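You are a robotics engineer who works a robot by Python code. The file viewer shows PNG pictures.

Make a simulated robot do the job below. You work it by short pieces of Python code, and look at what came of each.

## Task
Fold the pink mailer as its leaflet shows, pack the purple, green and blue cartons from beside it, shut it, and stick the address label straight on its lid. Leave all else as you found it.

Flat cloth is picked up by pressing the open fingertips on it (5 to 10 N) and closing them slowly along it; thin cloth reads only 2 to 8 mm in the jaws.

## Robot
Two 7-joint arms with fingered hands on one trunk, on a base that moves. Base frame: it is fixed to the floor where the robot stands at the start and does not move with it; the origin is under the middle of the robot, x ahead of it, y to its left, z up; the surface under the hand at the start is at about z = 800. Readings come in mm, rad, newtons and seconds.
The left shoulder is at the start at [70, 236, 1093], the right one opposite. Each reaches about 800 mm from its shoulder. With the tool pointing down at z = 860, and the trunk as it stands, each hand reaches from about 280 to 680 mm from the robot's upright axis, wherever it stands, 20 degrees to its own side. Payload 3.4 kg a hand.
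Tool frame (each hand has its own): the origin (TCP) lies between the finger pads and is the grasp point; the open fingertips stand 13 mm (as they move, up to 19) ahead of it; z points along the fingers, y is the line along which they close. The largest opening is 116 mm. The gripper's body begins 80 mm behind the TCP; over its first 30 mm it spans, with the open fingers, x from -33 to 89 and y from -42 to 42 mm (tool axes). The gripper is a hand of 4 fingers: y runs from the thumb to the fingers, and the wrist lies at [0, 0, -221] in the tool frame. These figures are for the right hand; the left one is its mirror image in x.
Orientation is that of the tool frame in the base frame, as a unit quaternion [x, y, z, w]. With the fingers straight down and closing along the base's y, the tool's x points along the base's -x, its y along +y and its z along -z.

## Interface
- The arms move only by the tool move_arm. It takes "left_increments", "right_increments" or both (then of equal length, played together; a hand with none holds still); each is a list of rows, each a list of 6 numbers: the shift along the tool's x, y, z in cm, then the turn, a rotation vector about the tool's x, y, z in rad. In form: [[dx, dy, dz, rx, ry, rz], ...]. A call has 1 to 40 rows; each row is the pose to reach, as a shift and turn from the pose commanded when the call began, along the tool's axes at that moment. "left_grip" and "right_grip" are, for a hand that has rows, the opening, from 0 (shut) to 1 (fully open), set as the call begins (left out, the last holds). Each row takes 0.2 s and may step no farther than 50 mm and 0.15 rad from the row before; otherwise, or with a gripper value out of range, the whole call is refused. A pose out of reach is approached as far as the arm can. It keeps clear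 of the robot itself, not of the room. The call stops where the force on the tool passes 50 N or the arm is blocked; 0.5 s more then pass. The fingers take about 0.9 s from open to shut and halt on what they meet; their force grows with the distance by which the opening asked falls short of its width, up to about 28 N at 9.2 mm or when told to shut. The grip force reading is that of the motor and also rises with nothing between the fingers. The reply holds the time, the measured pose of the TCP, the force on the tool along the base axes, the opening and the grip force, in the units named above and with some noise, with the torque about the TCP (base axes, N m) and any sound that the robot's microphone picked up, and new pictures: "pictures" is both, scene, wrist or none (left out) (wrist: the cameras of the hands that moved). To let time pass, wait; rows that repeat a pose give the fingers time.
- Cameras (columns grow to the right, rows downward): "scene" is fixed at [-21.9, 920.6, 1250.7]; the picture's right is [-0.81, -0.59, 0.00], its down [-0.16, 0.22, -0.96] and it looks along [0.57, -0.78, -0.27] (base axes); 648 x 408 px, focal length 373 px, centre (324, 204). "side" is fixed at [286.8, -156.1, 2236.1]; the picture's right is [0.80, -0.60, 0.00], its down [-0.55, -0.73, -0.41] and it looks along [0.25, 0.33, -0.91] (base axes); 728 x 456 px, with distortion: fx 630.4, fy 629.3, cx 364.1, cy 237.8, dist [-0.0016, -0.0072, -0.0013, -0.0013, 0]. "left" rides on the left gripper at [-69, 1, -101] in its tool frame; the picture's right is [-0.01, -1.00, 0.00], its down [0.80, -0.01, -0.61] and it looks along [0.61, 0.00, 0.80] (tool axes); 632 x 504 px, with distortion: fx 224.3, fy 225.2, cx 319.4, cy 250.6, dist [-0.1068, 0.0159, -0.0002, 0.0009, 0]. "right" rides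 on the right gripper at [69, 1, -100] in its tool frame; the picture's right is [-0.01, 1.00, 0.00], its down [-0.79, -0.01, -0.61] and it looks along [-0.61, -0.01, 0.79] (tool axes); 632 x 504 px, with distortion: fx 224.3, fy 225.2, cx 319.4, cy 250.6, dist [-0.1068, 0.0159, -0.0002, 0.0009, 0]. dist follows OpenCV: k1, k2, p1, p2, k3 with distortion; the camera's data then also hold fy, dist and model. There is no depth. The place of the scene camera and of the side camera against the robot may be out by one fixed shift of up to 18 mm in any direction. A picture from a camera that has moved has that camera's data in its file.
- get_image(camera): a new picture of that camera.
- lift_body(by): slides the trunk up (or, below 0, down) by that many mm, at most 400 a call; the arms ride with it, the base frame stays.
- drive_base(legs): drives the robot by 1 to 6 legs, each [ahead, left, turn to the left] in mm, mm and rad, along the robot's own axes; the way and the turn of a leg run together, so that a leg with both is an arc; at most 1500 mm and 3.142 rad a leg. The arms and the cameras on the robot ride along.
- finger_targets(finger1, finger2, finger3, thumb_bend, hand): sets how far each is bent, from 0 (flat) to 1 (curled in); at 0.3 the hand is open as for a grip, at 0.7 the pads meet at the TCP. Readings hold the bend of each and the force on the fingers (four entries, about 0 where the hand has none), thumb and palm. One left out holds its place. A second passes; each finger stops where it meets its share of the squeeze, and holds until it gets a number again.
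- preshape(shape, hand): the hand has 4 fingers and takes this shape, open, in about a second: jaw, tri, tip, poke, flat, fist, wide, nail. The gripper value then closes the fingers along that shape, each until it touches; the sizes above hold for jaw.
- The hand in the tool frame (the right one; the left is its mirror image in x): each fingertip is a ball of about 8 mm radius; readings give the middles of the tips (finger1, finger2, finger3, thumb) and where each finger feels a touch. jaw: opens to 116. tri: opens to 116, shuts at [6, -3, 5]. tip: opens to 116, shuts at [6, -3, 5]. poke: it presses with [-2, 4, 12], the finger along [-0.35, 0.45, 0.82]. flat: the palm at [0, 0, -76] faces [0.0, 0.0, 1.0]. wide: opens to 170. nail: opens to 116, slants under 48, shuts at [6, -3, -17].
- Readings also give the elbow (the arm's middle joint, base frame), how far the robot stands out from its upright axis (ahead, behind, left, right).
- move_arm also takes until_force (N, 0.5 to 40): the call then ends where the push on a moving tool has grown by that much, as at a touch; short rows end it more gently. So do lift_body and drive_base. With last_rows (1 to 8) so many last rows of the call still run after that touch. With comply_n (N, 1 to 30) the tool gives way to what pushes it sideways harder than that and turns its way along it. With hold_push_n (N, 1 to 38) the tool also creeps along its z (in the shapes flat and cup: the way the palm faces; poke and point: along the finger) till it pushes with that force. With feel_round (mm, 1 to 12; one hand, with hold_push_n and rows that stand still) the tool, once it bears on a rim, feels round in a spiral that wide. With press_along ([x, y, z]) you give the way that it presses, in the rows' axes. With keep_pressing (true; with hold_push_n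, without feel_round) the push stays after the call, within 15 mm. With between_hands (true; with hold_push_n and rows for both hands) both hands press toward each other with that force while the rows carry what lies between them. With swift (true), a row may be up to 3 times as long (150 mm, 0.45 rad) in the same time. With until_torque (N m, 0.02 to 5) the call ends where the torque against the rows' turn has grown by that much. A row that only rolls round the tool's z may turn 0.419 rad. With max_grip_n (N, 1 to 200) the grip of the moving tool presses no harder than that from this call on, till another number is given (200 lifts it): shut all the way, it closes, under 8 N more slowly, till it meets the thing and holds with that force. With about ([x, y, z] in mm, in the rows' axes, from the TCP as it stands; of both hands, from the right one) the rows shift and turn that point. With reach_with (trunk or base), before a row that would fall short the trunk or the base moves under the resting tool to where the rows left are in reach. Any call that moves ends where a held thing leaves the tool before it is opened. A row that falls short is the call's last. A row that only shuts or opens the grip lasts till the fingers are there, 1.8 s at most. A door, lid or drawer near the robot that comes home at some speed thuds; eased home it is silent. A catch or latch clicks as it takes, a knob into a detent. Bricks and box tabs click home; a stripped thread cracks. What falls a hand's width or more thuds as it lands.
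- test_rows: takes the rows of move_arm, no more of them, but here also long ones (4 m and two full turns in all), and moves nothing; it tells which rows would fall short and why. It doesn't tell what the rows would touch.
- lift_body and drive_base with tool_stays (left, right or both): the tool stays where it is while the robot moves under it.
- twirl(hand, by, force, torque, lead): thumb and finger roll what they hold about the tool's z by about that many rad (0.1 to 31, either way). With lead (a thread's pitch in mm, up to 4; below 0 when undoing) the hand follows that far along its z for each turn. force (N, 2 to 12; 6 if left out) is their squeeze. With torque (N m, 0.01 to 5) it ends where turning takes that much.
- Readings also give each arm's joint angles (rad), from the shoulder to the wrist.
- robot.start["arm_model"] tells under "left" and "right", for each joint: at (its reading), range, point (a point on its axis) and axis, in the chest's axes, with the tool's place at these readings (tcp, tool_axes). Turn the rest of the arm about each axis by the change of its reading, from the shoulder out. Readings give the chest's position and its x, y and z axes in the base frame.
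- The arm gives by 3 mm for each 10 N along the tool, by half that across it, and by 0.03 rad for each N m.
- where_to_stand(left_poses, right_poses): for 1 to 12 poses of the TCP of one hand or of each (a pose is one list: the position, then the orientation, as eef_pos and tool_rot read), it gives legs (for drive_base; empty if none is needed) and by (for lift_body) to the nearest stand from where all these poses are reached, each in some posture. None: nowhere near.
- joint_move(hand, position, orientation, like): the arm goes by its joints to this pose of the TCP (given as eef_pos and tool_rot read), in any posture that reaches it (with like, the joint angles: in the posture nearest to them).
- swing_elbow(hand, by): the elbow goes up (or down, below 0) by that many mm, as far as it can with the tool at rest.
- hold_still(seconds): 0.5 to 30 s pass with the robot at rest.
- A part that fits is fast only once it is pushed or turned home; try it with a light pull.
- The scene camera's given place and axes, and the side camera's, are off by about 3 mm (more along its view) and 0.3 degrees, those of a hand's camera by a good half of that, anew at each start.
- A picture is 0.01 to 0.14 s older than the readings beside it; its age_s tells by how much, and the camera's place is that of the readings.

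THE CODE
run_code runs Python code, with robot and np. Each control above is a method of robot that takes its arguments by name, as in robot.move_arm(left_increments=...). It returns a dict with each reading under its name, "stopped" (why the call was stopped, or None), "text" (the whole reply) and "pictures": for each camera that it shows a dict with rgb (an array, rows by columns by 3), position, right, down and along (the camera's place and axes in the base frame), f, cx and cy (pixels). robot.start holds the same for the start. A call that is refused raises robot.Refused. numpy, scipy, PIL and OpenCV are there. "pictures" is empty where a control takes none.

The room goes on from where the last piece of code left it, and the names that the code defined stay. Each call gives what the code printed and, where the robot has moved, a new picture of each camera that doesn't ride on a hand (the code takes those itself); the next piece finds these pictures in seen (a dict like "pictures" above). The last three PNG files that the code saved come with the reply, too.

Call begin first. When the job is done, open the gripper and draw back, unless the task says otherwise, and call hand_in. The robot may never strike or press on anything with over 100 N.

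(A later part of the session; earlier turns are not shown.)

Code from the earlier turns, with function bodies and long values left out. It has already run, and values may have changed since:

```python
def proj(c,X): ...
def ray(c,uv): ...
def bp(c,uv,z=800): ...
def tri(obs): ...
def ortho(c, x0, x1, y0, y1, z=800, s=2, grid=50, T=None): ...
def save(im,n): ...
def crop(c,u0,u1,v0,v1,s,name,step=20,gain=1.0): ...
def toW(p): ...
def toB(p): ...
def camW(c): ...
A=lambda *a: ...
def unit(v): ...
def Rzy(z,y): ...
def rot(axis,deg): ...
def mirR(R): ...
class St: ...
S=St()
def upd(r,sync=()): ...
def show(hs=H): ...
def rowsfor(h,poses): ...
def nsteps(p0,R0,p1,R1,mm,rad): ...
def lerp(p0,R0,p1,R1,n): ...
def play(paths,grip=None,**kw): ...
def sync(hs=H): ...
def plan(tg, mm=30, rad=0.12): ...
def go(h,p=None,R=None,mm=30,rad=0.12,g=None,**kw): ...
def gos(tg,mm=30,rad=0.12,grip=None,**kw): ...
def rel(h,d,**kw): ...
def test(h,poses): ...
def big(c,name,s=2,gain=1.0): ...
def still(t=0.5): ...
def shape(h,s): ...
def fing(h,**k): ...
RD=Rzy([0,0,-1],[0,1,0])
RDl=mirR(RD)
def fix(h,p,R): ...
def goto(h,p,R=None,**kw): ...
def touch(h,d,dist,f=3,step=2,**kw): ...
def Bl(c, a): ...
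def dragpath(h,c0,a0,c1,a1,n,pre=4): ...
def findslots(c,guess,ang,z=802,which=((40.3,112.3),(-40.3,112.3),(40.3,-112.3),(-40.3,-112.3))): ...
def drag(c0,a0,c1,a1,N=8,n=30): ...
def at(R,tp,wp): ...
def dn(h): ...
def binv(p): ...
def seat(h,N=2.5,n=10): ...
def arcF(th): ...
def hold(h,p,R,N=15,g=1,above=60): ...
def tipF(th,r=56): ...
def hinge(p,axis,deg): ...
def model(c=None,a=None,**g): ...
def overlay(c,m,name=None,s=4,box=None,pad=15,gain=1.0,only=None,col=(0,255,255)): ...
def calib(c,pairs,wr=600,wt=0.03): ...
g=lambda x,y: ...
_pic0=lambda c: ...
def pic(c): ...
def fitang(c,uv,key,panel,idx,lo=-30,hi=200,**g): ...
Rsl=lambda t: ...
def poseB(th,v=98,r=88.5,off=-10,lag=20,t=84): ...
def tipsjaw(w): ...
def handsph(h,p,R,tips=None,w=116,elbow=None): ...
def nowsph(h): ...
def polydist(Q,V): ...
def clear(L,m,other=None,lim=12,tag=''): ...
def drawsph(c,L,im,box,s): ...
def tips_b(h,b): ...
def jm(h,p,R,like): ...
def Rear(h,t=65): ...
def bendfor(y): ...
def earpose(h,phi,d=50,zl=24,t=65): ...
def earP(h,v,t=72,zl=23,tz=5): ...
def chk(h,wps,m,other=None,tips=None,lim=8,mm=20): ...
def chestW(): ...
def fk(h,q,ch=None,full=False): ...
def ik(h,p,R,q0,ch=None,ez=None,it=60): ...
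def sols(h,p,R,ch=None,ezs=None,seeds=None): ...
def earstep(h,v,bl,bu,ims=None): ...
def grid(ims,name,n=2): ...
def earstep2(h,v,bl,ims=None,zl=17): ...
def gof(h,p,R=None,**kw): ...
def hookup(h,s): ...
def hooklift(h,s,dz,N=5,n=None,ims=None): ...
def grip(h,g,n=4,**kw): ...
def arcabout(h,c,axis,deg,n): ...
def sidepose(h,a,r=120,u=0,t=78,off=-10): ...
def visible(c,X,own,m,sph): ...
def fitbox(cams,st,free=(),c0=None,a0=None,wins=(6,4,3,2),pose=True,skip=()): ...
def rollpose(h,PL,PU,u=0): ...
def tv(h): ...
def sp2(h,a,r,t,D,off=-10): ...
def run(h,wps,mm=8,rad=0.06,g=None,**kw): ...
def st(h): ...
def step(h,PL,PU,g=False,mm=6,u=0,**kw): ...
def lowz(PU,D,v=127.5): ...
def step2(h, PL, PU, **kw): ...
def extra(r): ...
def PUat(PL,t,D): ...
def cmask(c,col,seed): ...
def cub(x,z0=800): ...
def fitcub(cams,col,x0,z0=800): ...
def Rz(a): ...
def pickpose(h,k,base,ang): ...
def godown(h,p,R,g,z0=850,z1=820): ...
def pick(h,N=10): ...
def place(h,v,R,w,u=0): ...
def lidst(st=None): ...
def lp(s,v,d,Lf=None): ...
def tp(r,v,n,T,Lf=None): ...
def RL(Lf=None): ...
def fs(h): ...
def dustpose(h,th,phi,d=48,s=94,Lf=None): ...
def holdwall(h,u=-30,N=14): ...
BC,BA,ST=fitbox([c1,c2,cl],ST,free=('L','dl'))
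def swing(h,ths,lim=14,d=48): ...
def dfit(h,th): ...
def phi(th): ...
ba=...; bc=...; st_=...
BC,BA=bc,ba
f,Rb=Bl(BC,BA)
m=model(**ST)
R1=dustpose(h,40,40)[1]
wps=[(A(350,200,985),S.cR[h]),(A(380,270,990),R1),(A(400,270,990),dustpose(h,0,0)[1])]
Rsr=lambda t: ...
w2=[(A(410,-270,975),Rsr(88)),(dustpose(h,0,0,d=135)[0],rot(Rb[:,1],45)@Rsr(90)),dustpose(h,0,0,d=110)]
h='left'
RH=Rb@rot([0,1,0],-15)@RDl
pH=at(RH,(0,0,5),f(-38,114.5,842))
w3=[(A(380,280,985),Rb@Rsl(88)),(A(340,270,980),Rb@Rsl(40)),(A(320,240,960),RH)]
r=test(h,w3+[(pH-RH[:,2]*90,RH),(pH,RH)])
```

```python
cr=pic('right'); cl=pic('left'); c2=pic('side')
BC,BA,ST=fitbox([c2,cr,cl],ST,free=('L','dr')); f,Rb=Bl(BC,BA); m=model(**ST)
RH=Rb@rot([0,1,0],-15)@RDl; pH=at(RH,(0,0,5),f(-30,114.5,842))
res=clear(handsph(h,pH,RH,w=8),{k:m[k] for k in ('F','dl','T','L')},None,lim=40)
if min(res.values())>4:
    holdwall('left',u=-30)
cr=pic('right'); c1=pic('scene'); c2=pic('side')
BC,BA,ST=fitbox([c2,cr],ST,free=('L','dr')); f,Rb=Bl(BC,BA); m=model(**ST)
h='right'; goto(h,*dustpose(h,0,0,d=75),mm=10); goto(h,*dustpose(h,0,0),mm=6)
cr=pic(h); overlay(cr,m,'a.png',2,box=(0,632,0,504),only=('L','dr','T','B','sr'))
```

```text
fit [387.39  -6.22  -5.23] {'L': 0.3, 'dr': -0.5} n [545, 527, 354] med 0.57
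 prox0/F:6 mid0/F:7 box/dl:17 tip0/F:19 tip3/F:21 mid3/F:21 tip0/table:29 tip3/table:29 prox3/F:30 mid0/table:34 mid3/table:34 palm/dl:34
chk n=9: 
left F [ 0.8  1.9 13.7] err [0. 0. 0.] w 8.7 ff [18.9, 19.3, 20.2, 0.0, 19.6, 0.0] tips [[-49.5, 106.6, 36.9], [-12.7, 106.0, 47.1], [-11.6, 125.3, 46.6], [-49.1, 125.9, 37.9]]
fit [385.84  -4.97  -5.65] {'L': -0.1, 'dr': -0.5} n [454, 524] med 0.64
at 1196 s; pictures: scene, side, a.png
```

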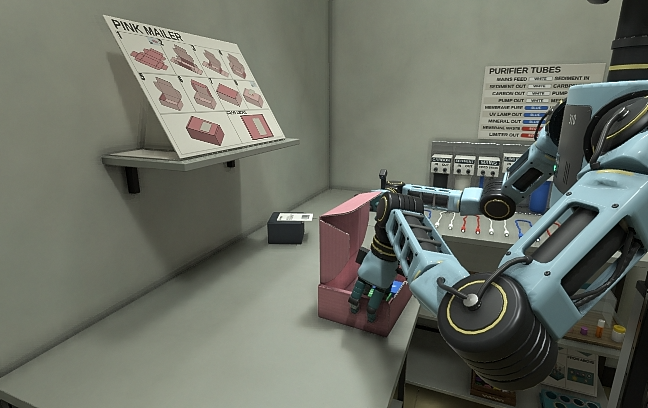

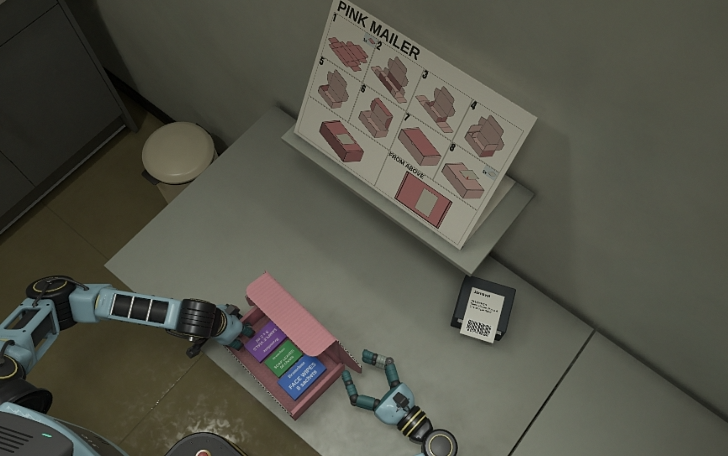

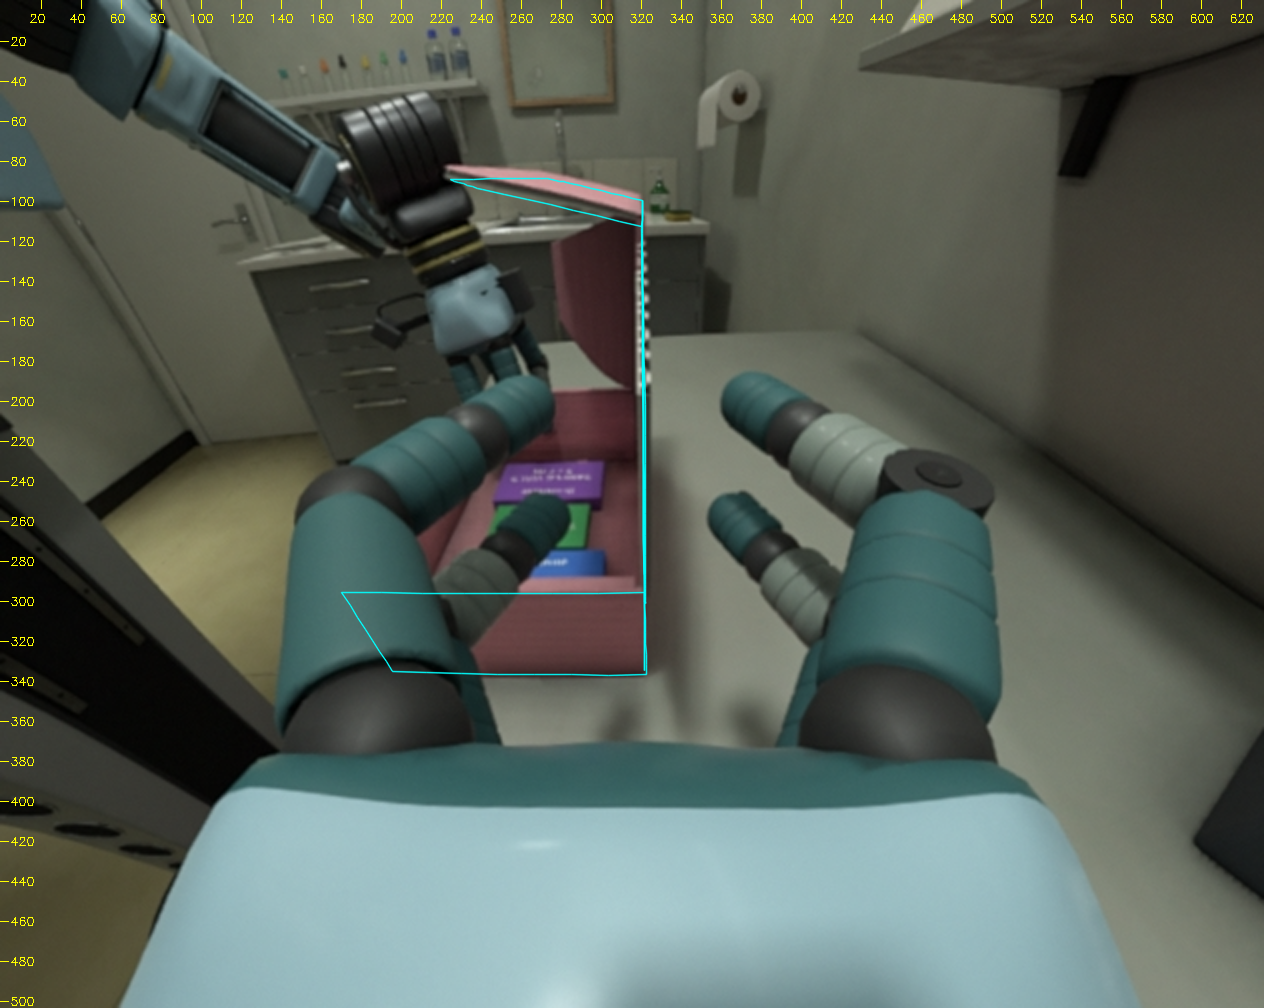

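```python
r=test(h,[dustpose(h,t,phi(t)) for t in range(0,141,5)])
oth=nowsph('left'); clear(handsph(h,*dustpose(h,140,phi(140)),w=2),{},oth,lim=60)
if 'every row' in r['text']:
    grip(h,0,6,max_grip_n=8); print(S.r[h+'_grip_width'],S.r[h+'_finger forces'],fs(h))
    th=swing(h,[0,15,30,45,60,70,80,90,105,120])
    bc,ba,st_=dfit(h,th-4)
```

```text
every row is in reach
right fingertips at the last pose, as now bent (base frame): [[391.0, 134.0, 987.0], [391.0, 135.0, 949.0], [409.0, 188.0, 949.0], [408.0, 189.0, 986.0]]
 wrist/hand:24 neck/hand:38 palm/hand:51
0.6 [7.5, 7.8, 8.7, 0.0, 6.6, 0.1] [-0.2  0.   0.6]
15 [ 1.1 -2.8  0.8] [7.3, 9.1, 8.2, 0.1, 7.3, 0.0] [-0.1 -1.8  0.6] hold [ 0.3  1.4 12.4] [ 0.13  0.45  0.02  1.53  1.99 -1.28  0.12]
30 [ 0.2 -4.4  1.5] [8.0, 9.8, 7.2, 0.0, 7.6, 0.0] [-1.7 -2.7 -1.5] hold [-0.9  2.2 14.6] [-0.11  0.39  0.09  1.8   1.88 -1.01  0.18]
45 [-0.2 -4.3  1.9] [7.6, 8.5, 6.9, 0.1, 6.5, 0.0] [-0.4 -1.3  0.3] hold [ 0.   2.9 13.1] [-0.29  0.31  0.08  2.02  1.71 -0.74  0.26]
60 [-1.  -2.8  0.7] [8.1, 7.8, 7.1, 0.0, 6.0, 0.1] [ 0.4  0.1 -0.4] hold [ 0.6  4.2 12.9] [-0.42  0.2  -0.01  2.16  1.41 -0.47  0.39]
70 [ 0.2 -3.7 -0.5] [8.3, 7.9, 8.1, 0.1, 5.9, 0.0] [ 0.9 -0.4  0.2] hold [ 0.2  2.8 12.5] [-0.49  0.04 -0.07  2.22  1.13 -0.37  0.48]
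80 [ 0.8 -3.3  0.9] [8.5, 8.0, 8.1, 0.0, 5.7, 0.0] [ 0.3  0.2 -0.2] hold [-0.2  2.  13.4] [-0.55 -0.14 -0.14  2.24  0.82 -0.28  0.58]
90 [ 0.1 -3.4  1.9] [8.5, 7.9, 8.4, 0.1, 5.2, 0.1] [-0.8  1.7  0.5] hold [ 0.7  2.5 12.6] [-0.56 -0.15 -0.29  2.21 -0.51 -0.13  1.8 ]
105 [-1.3 -1.5  0.9] [7.9, 8.4, 8.6, 0.0, 5.0, 0.0] [ 0.7 -1.   0.1] hold [-0.3  2.6 13.6] [-0.44 -0.08 -0.51  2.09 -1.56 -0.54  2.81]
120 [-0.1 -2.6  1.4] [7.2, 9.0, 8.2, 0.1, 5.4, 0.0] [-0.4 -0.1 -0.1] hold [ 0.6  1.6 15.1] [-0.22 -0.06 -0.7   1.91 -1.62 -1.01  2.89]
fit [386.67  -4.58  -4.38] {'L': -0.6, 'dr': 117.4, 'T': 76.4} n [436, 420, 183] med 0.59
at 1212 s; pictures: scene, side, a.png, b.png
```

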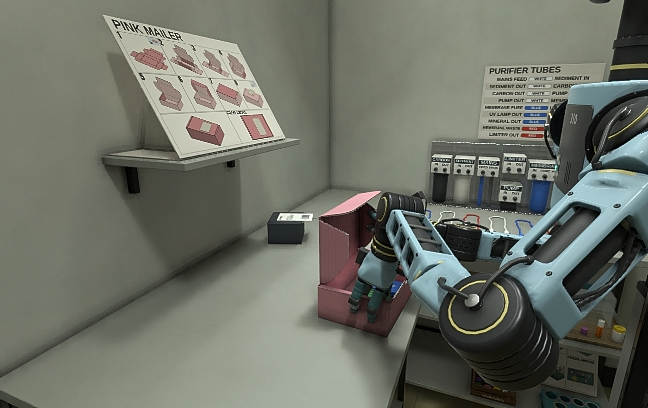

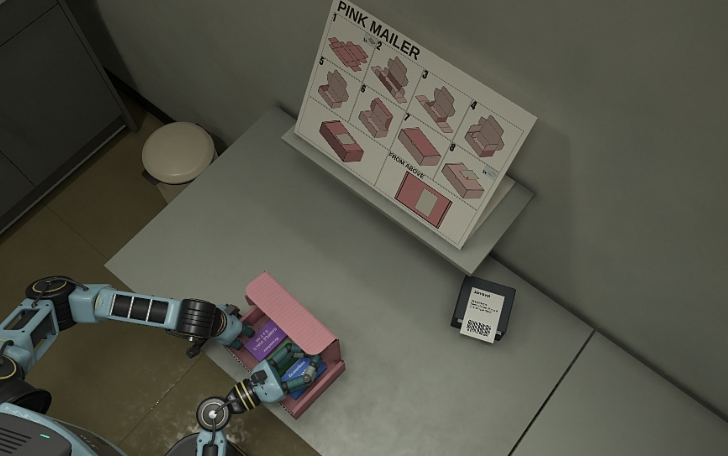

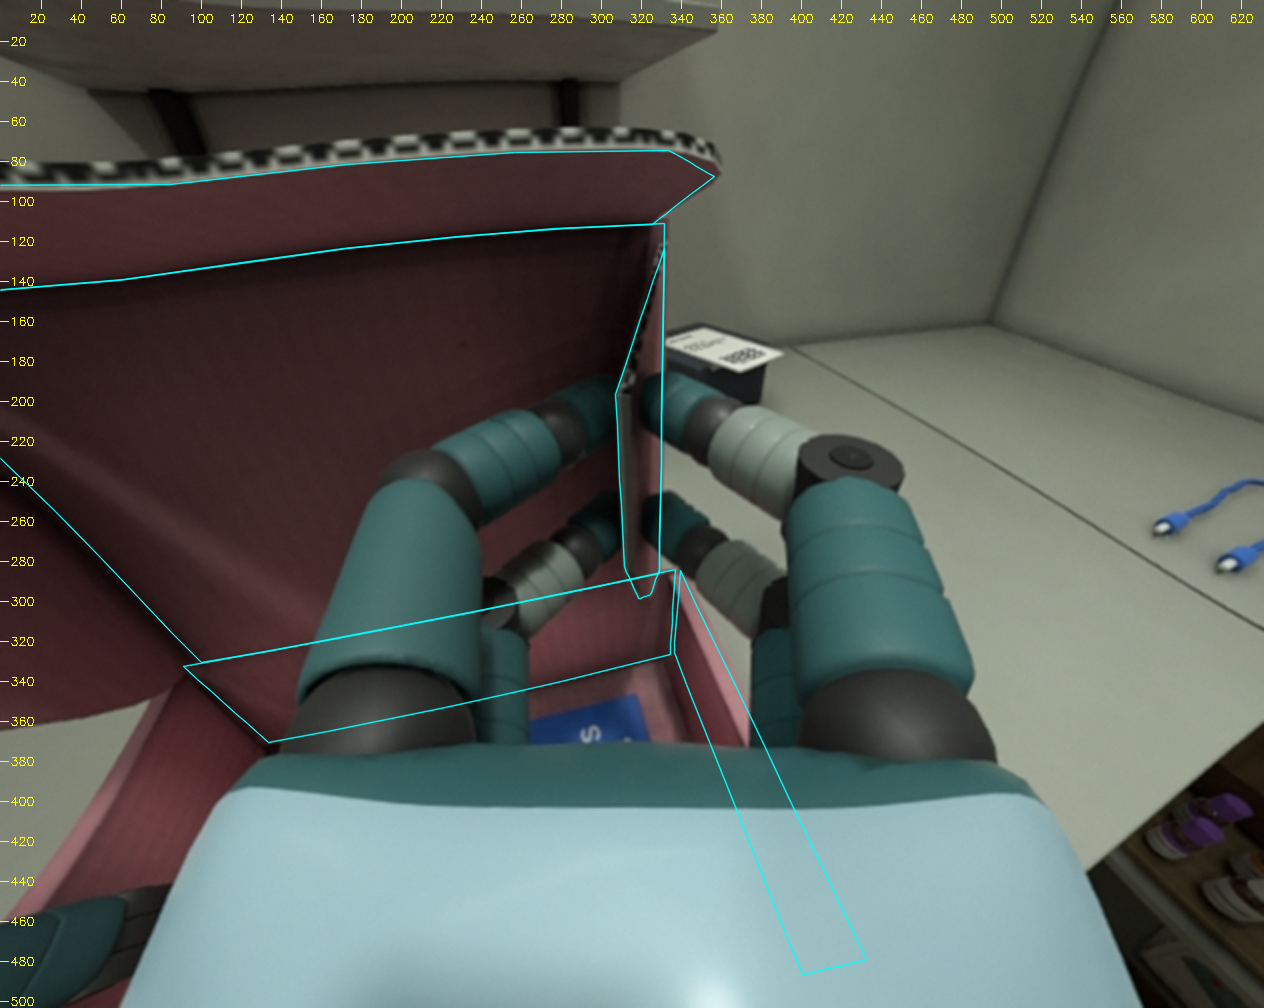

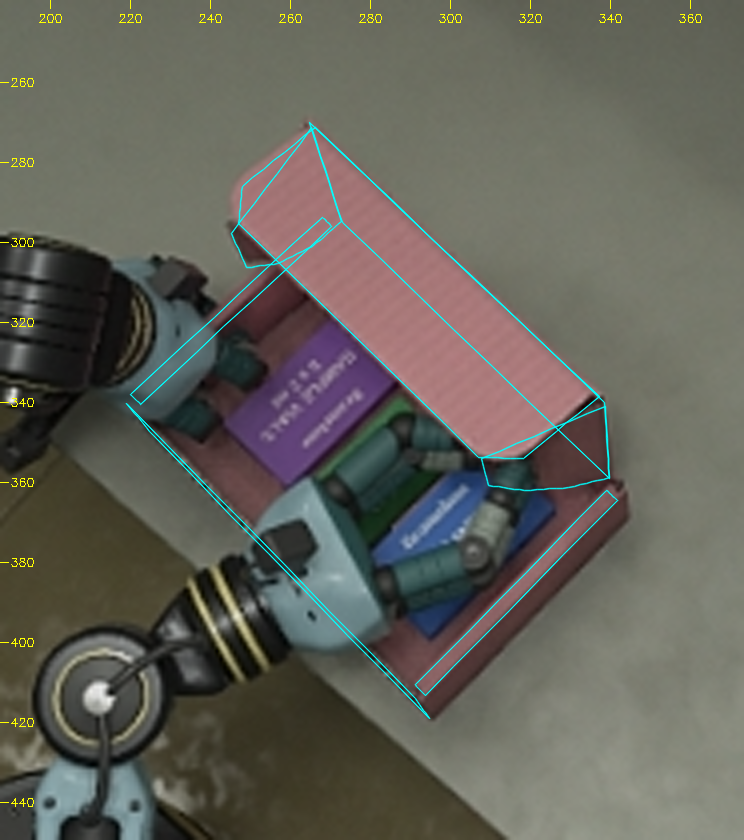

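```python
th=swing(h,[120,131,141])
if th==141 and not S.r.get('stopped'):
    bc,ba,st_=dfit(h,133)
    th=swing(h,[141,122,110,100])
    grip(h,0.12,3,max_grip_n=200); grip(h,0.35,3); print(S.r[h+'_finger forces'])
    bc,ba,st_=dfit(h,95)
```

```text
131 [-0.7 -2.9  1.2] [7.6, 10.3, 8.7, 0.1, 5.6, 0.0] [-0.3 -0.9 -0.1] hold [-0.4  1.  12.3] [-0.09 -0.1  -0.77  1.78 -1.61 -1.21  2.91]
141 [-0.7 -3.   2. ] [7.4, 10.2, 8.8, 0.0, 5.4, 0.1] [-0.3 -0.3  0.9] hold [ 0.1  1.9 12.9] [ 0.07 -0.1  -0.85  1.64 -1.55 -1.43  2.94]
fit [389.21  -4.05  -3.68] {'L': -0.8, 'dr': 130.6, 'T': 75.8} n [446, 414, 113] med 0.49
122 [ 0.3 -2.2  1.1] [8.1, 7.4, 8.6, 0.0, 5.6, 0.0] [ 0.7  0.2 -0.5] hold [-0.5  2.3 13.2] [-0.03  0.1  -0.87  1.88 -1.45 -1.26  2.9 ]
110 [ 2.1 -2.8  0.4] [8.5, 7.5, 8.5, 0.0, 5.8, 0.0] [ 0.4  0.5 -0.7] hold [-0.8  2.  13.9] [-0.08  0.27 -0.85  2.03 -1.34 -1.11  2.91]
100 [ 1.8 -1.5  0.9] [8.6, 7.6, 8.6, 0.0, 6.1, 0.1] [-0.3  1.4  0.3] hold [-2.1  2.3 13. ] [-0.12  0.43 -0.81  2.14 -1.23 -0.97  2.92]
[0.0, 0.0, 0.0, 0.0, 0.0, 0.0]
fit [387.07  -3.35  -3.75] {'L': -0.1, 'dr': 88.8, 'T': 75.3} n [440, 314, 250] med 0.64
at 1222 s; pictures: scene, side, a.png, b.png
```

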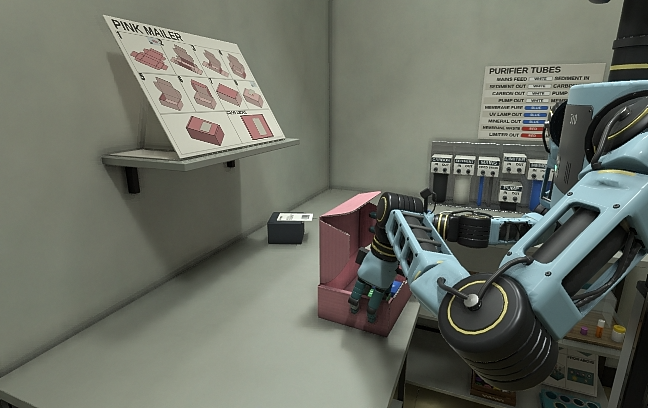

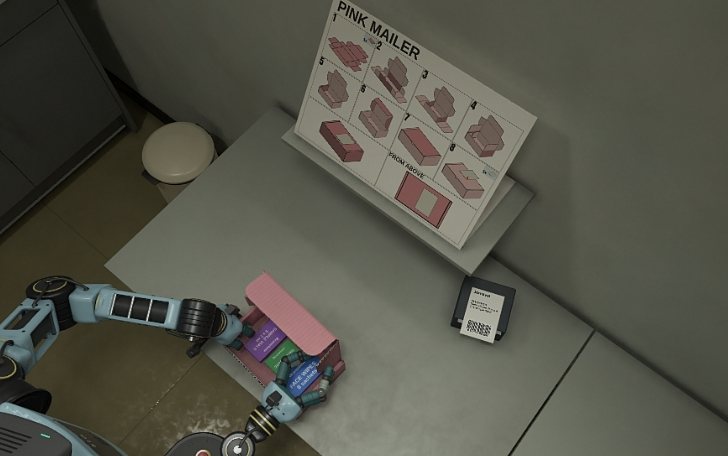

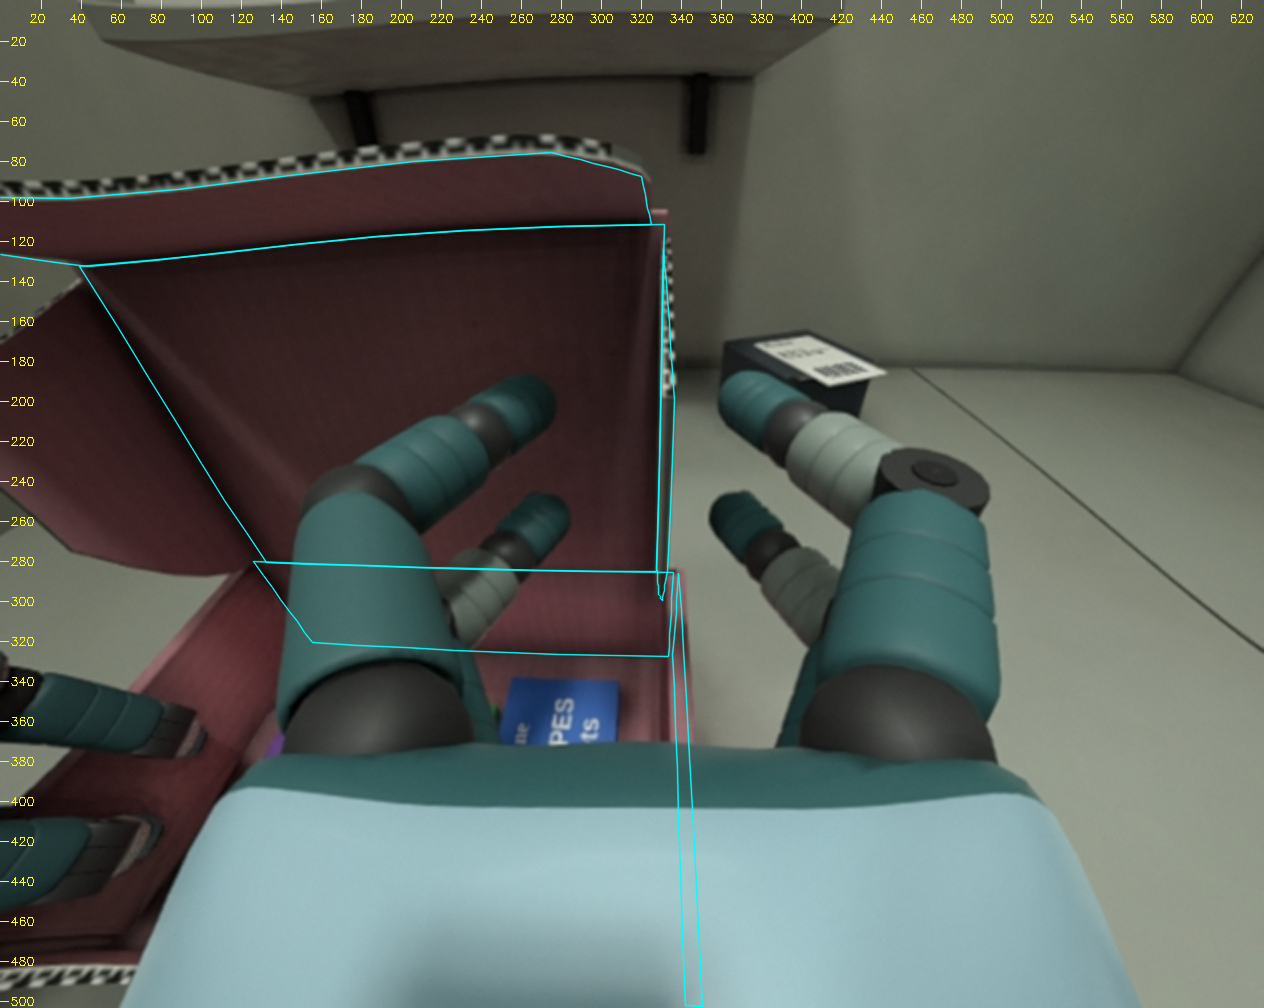

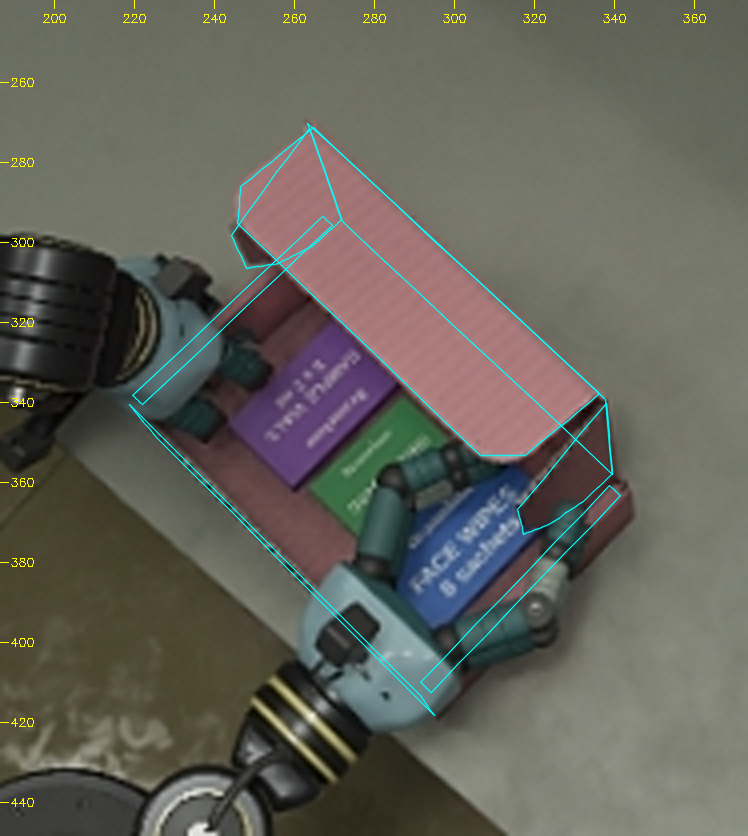

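```python
BC,BA=bc,ba; ST.update(L=st_['L'],T=75.8,dr=89); f,Rb=Bl(BC,BA); m=model(**ST)
r=test(h,[dustpose(h,t,phi(t)) for t in (90,105,120,131,138,143)])
go(h,*dustpose(h,89,phi(89)),mm=4); grip(h,0,6,max_grip_n=8); print(S.r[h+'_finger forces'],fs(h))
th=swing(h,[89,105,120,132,143])
if th==143 and not S.r.get('stopped'):
    bc,ba,st_=dfit(h,136)
    th=swing(h,[143,124,111,100])
    grip(h,0.12,3,max_grip_n=200); grip(h,0.35,3); print(S.r[h+'_finger forces'])
    bc,ba,st_=dfit(h,95)
```

```text
every row is in reach
right fingertips at the last pose, as now bent (base frame): [[396.0, 140.0, 987.0], [395.0, 139.0, 949.0], [413.0, 193.0, 949.0], [413.0, 193.0, 986.0]]
[7.2, 8.7, 5.6, 0.1, 9.5, 0.0] [ 0.1 -0.2  0.7]
105 [ 1.  -1.8  0. ] [8.3, 9.4, 6.1, 0.0, 9.1, 0.0] [ 1.6  0.2 -0.1] hold [-0.4  3.  13.3] [-0.16  0.29 -0.75  2.09 -1.3  -0.92  2.87]
120 [ 1.2 -3.2 -0.1] [8.5, 8.9, 5.8, 0.1, 9.2, 0.1] [-0.6 -1.2 -0.7] hold [-0.4  2.  13.7] [-0.11  0.07 -0.79  1.92 -1.48 -1.12  2.88]
132 [-0.7 -4.9  1.4] [9.0, 9.7, 6.3, 0.1, 9.0, 0.0] [-1.1 -1.4  0.4] hold [-1.2  2.6 13.5] [-0.05 -0.06 -0.8   1.78 -1.56 -1.23  2.9 ]
143 [-0.6 -6.   2.6] [9.7, 9.4, 6.3, 0.1, 8.8, 0.1] [-1.2  0.2  0.7] hold [-0.9  4.1 13.5] [ 0.08 -0.11 -0.85  1.63 -1.55 -1.41  2.94]
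fit [390.64  -1.44  -2.55] {'L': 0.9, 'dr': 137.8, 'T': 73.5} n [431, 408, 63] med 0.58
124 [ 1.  -3.  -0.1] [9.2, 7.7, 5.9, 0.1, 9.3, 0.0] [ 0.5 -0.9  0. ] hold [-0.4  3.2 14.4] [-0.02  0.09 -0.86  1.87 -1.44 -1.24  2.9 ]
111 [ 1.5 -3.   0.5] [8.8, 8.2, 5.8, 0.0, 9.8, 0.1] [-0.4  0.2 -1.2] hold [-1.   2.6 12.4] [-0.08  0.27 -0.84  2.04 -1.32 -1.08  2.89]
100 [ 0.5 -1.2 -1.1] [8.1, 8.7, 5.1, 0.1, 10.4, 0.1] [-0.5 -0.2  0.3] hold [-0.5  2.2 14.1] [-0.11  0.44 -0.79  2.15 -1.19 -0.93  2.92]
[0.1, 0.1, 0.0, 0.1, 0.0, 0.1]
fit [386.81  -3.74  -3.89] {'L': -0.3, 'dr': 100.0, 'T': 76.1} n [433, 308, 255] med 0.64
at 1236 s; pictures: scene, side, a.png, b.png
```

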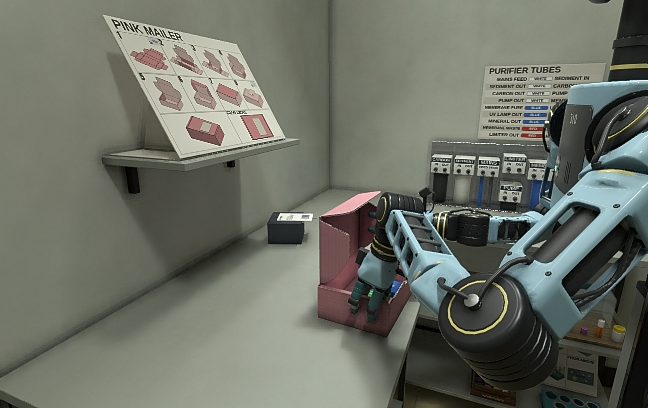

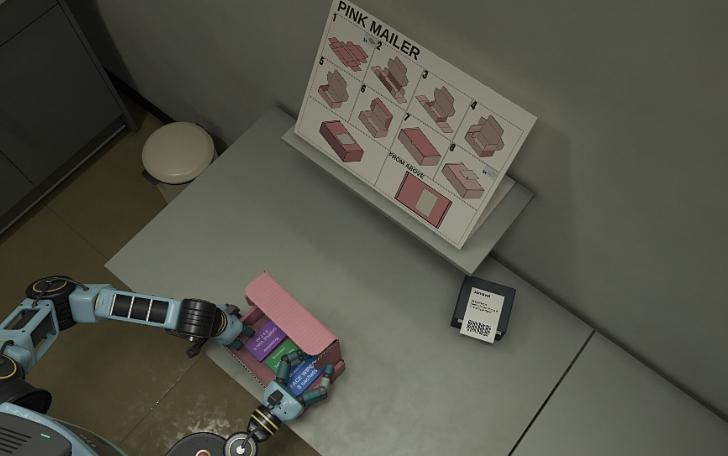

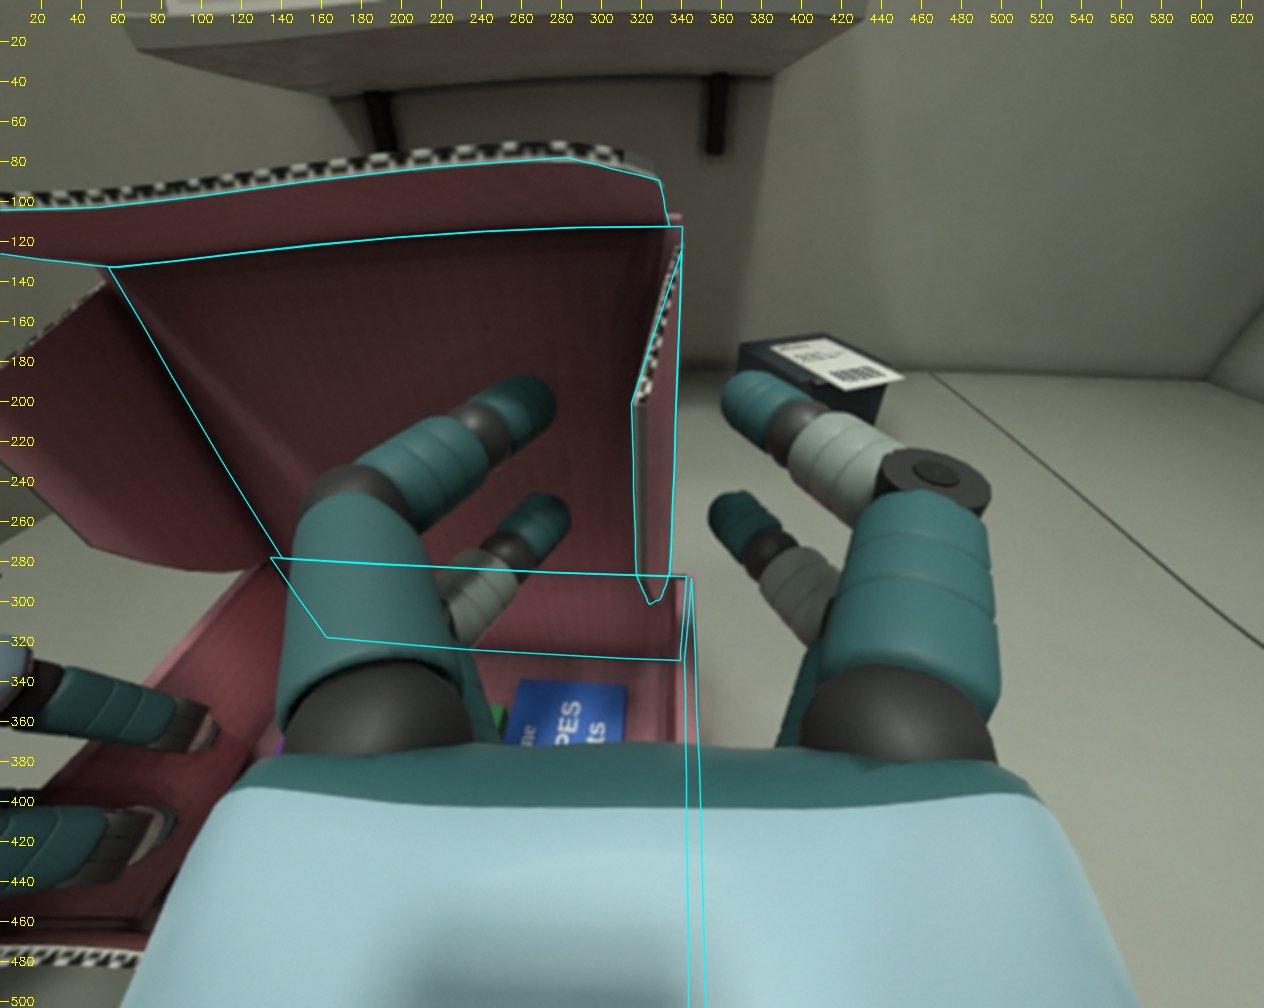

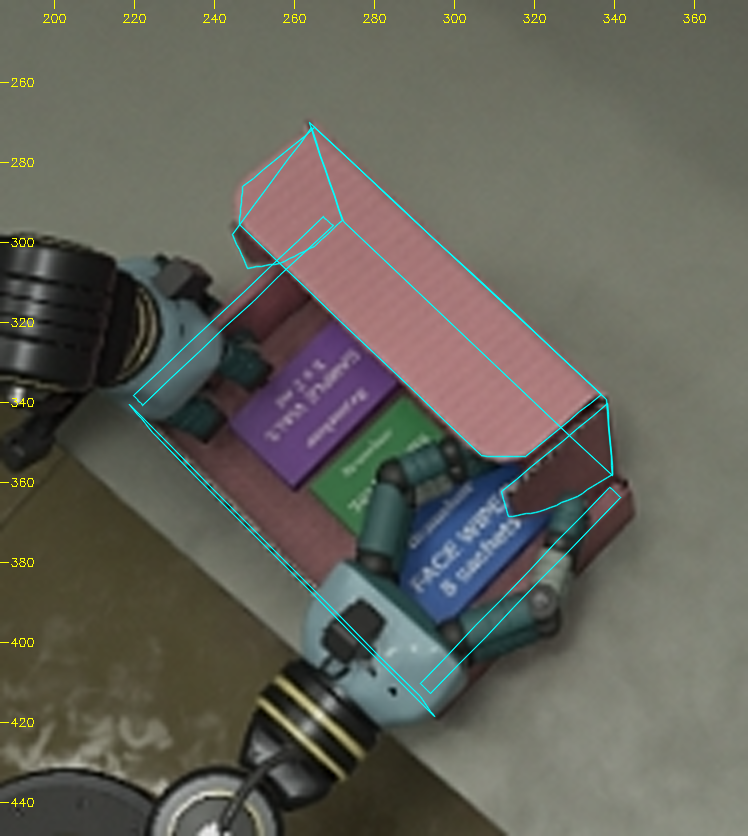

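```python
BC,BA=bc,ba; ST.update(L=st_['L'],T=76,dr=99); f,Rb=Bl(BC,BA); m=model(**ST)
go(h,*dustpose(h,99,phi(99)),mm=4); grip(h,0,6,max_grip_n=8)
th=swing(h,[99,93.5]); grip(h,0.12,3,max_grip_n=200); grip(h,0.35,3)
bc,ba,st_=dfit(h,94)
```

```text
93.5 [-2.6 -1.   3. ] [8.1, 8.7, 7.1, 0.0, 8.7, 0.0] [-0.  -1.1 -0.6] hold [ 1.3  1.4 13. ] [-0.12  0.55 -0.76  2.19 -1.14 -0.83  2.96]
fit [386.45  -5.44  -3.78] {'L': -0.6, 'dr': 97.0, 'T': 76.6} n [424, 331, 281] med 0.61
at 1243 s; pictures: scene, side, a.png, b.png
```

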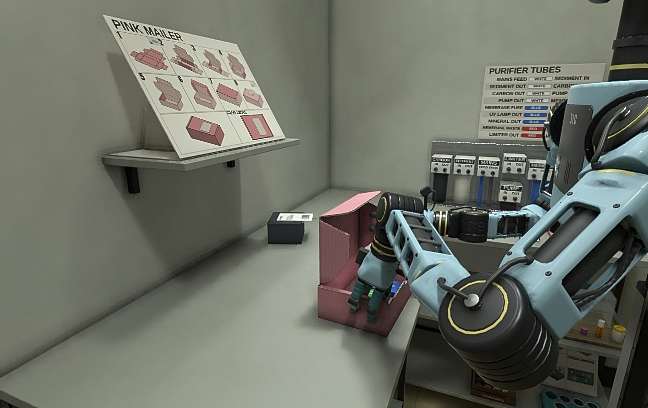

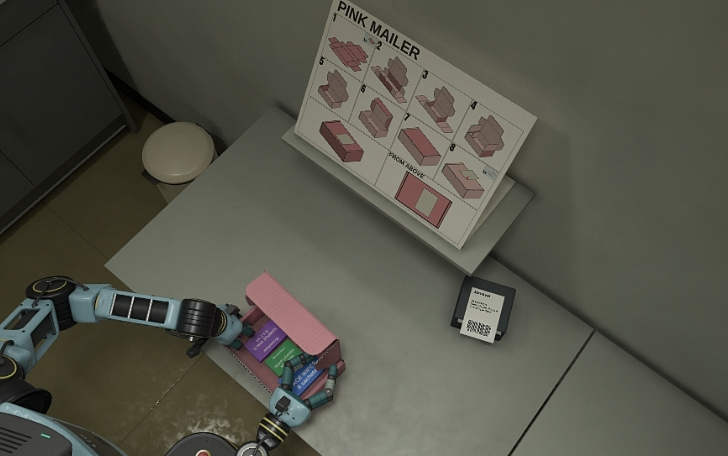

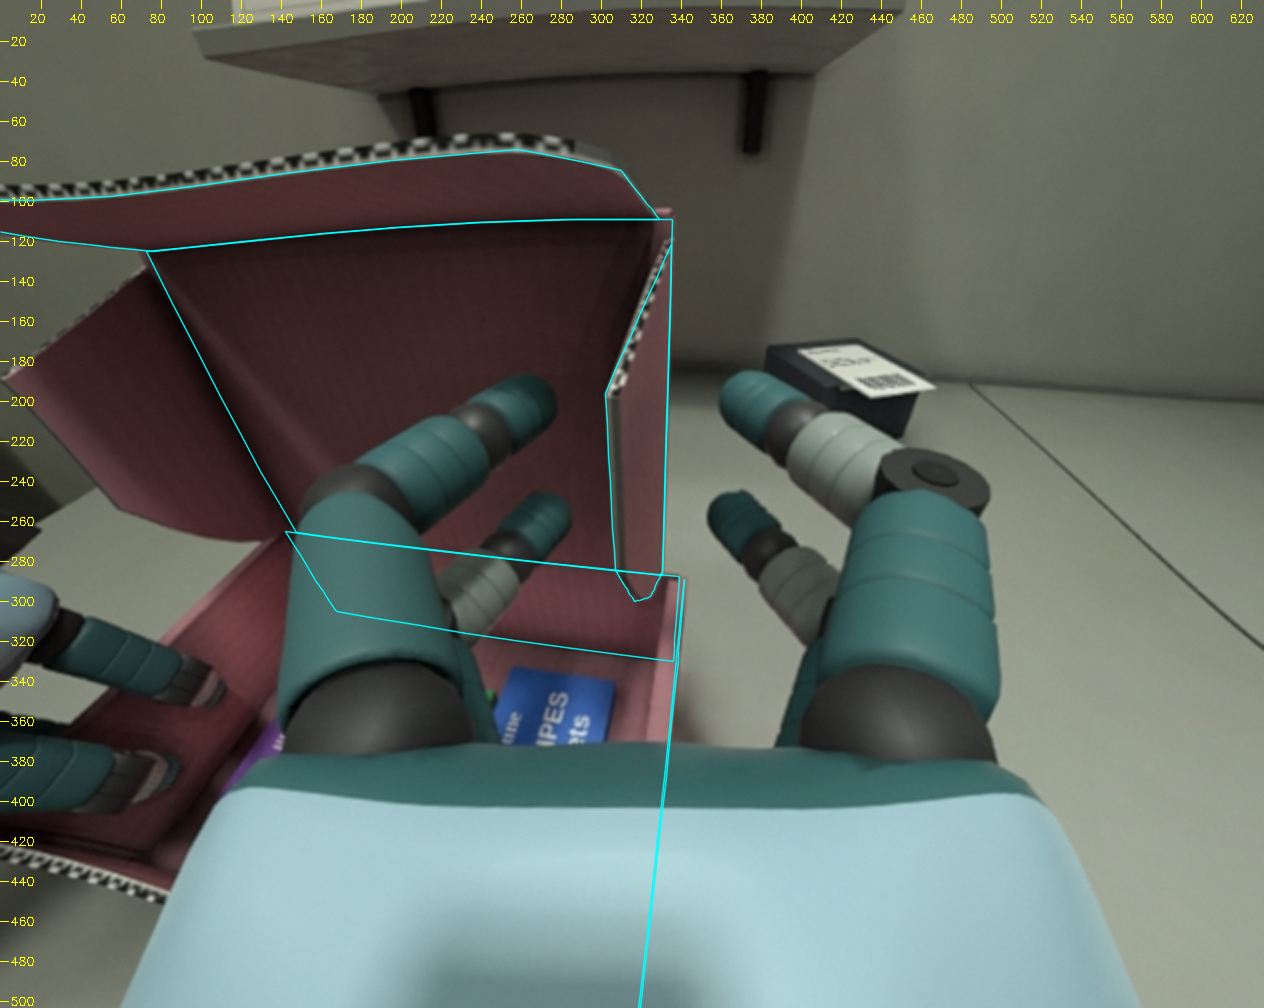

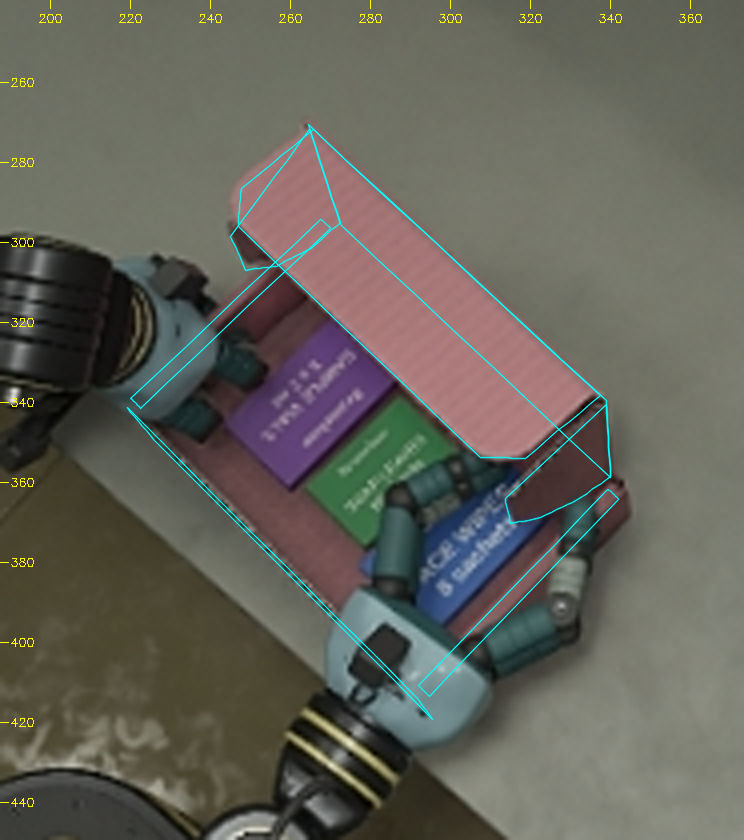

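```python
BC,BA=bc,ba; ST.update(L=st_['L'],T=76.3,dr=96); f,Rb=Bl(BC,BA); m=model(**ST)
h='right'; gof(h,S.cp[h]-S.cR[h][:,2]*50,mm=12)
wps=[(A(335,-210,985),S.cR[h]),(A(350,-280,990),dustpose(h,40,40)[1]),(A(370,-280,990),dustpose(h,0,0)[1])]
r=test(h,wps); d=chk(h,wps,m,nowsph('left'),lim=20)
if 'every row' in r['text'] and d>8:
    gos({h:wps}); show(h)
    h='left'; play({h:[(S.cp[h],S.cR[h])]*4},hold_push_n=1,press_along=dn(h)); grip(h,0.35,3,max_grip_n=200); sync(h)
    gof(h,S.p[h]-S.R[h][:,2]*70,mm=12); gof(h,A(310,270,950)); show(h)
cl=pic('left'); cr=pic('right'); c1=pic('scene'); c2=pic('side')
BC,BA,ST=fitbox([c1,c2,cr,cl],ST,free=('L','T','dl','dr')); f,Rb=Bl(BC,BA); m=model(**ST)
overlay(c2,m,'b.png',4,pad=30,only=('F','L','T','dl','dr','pl','pr')); overlay(cr,m,'a.png',2,box=(0,632,0,504),only=('F','L','T','dl','dr','pl','pr'))
```

```text
every row is in reach
right fingertips at the last pose, as now bent (base frame): [[419.0, -37.0, 1008.0], [418.0, -37.0, 970.0], [363.0, -47.0, 971.0], [364.0, -47.0, 1008.0]]
chk n=18: 
right p [ 369.9 -281.6  990. ] err [-0.1 -1.6  0. ] z [0.06 1.   0.  ] y [ 1.   -0.06 -0.02] F [ 0.1 -0.   0.9] w 39.4 ff [0.0, 0.0, 0.0, 0.0, 0.0, 0.0]
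    q [ 0.26  1.03 -0.39  1.3  -0.48  1.55  2.95] elb [  62. -466. 1064.] bend [0.56, 0.56, 0.56, 0.56] t 1247.8
left p [308.6 270.5 950.6] err [-1.4  0.5  0.6] z [ 0.26 -0.02 -0.97] y [-0.1 -1.  -0. ] F [ 0.2  0.5 -1. ] w 41.3 ff [0.1, 0.1, 0.0, 0.1, 0.0, 0.0]
    q [ 0.4   1.4  -0.53  2.42 -1.96  1.44  2.41] elb [  49.  501. 1158.] bend [0.56, 0.57, 0.56, 0.56] t 1254.0
fit [386.51  -3.84  -3.98] {'L': -0.7, 'T': 76.6, 'dl': 93.8, 'dr': 95.3} n [438, 572, 491, 359] med 0.61
at 1254 s; pictures: scene, side, b.png, a.png
```

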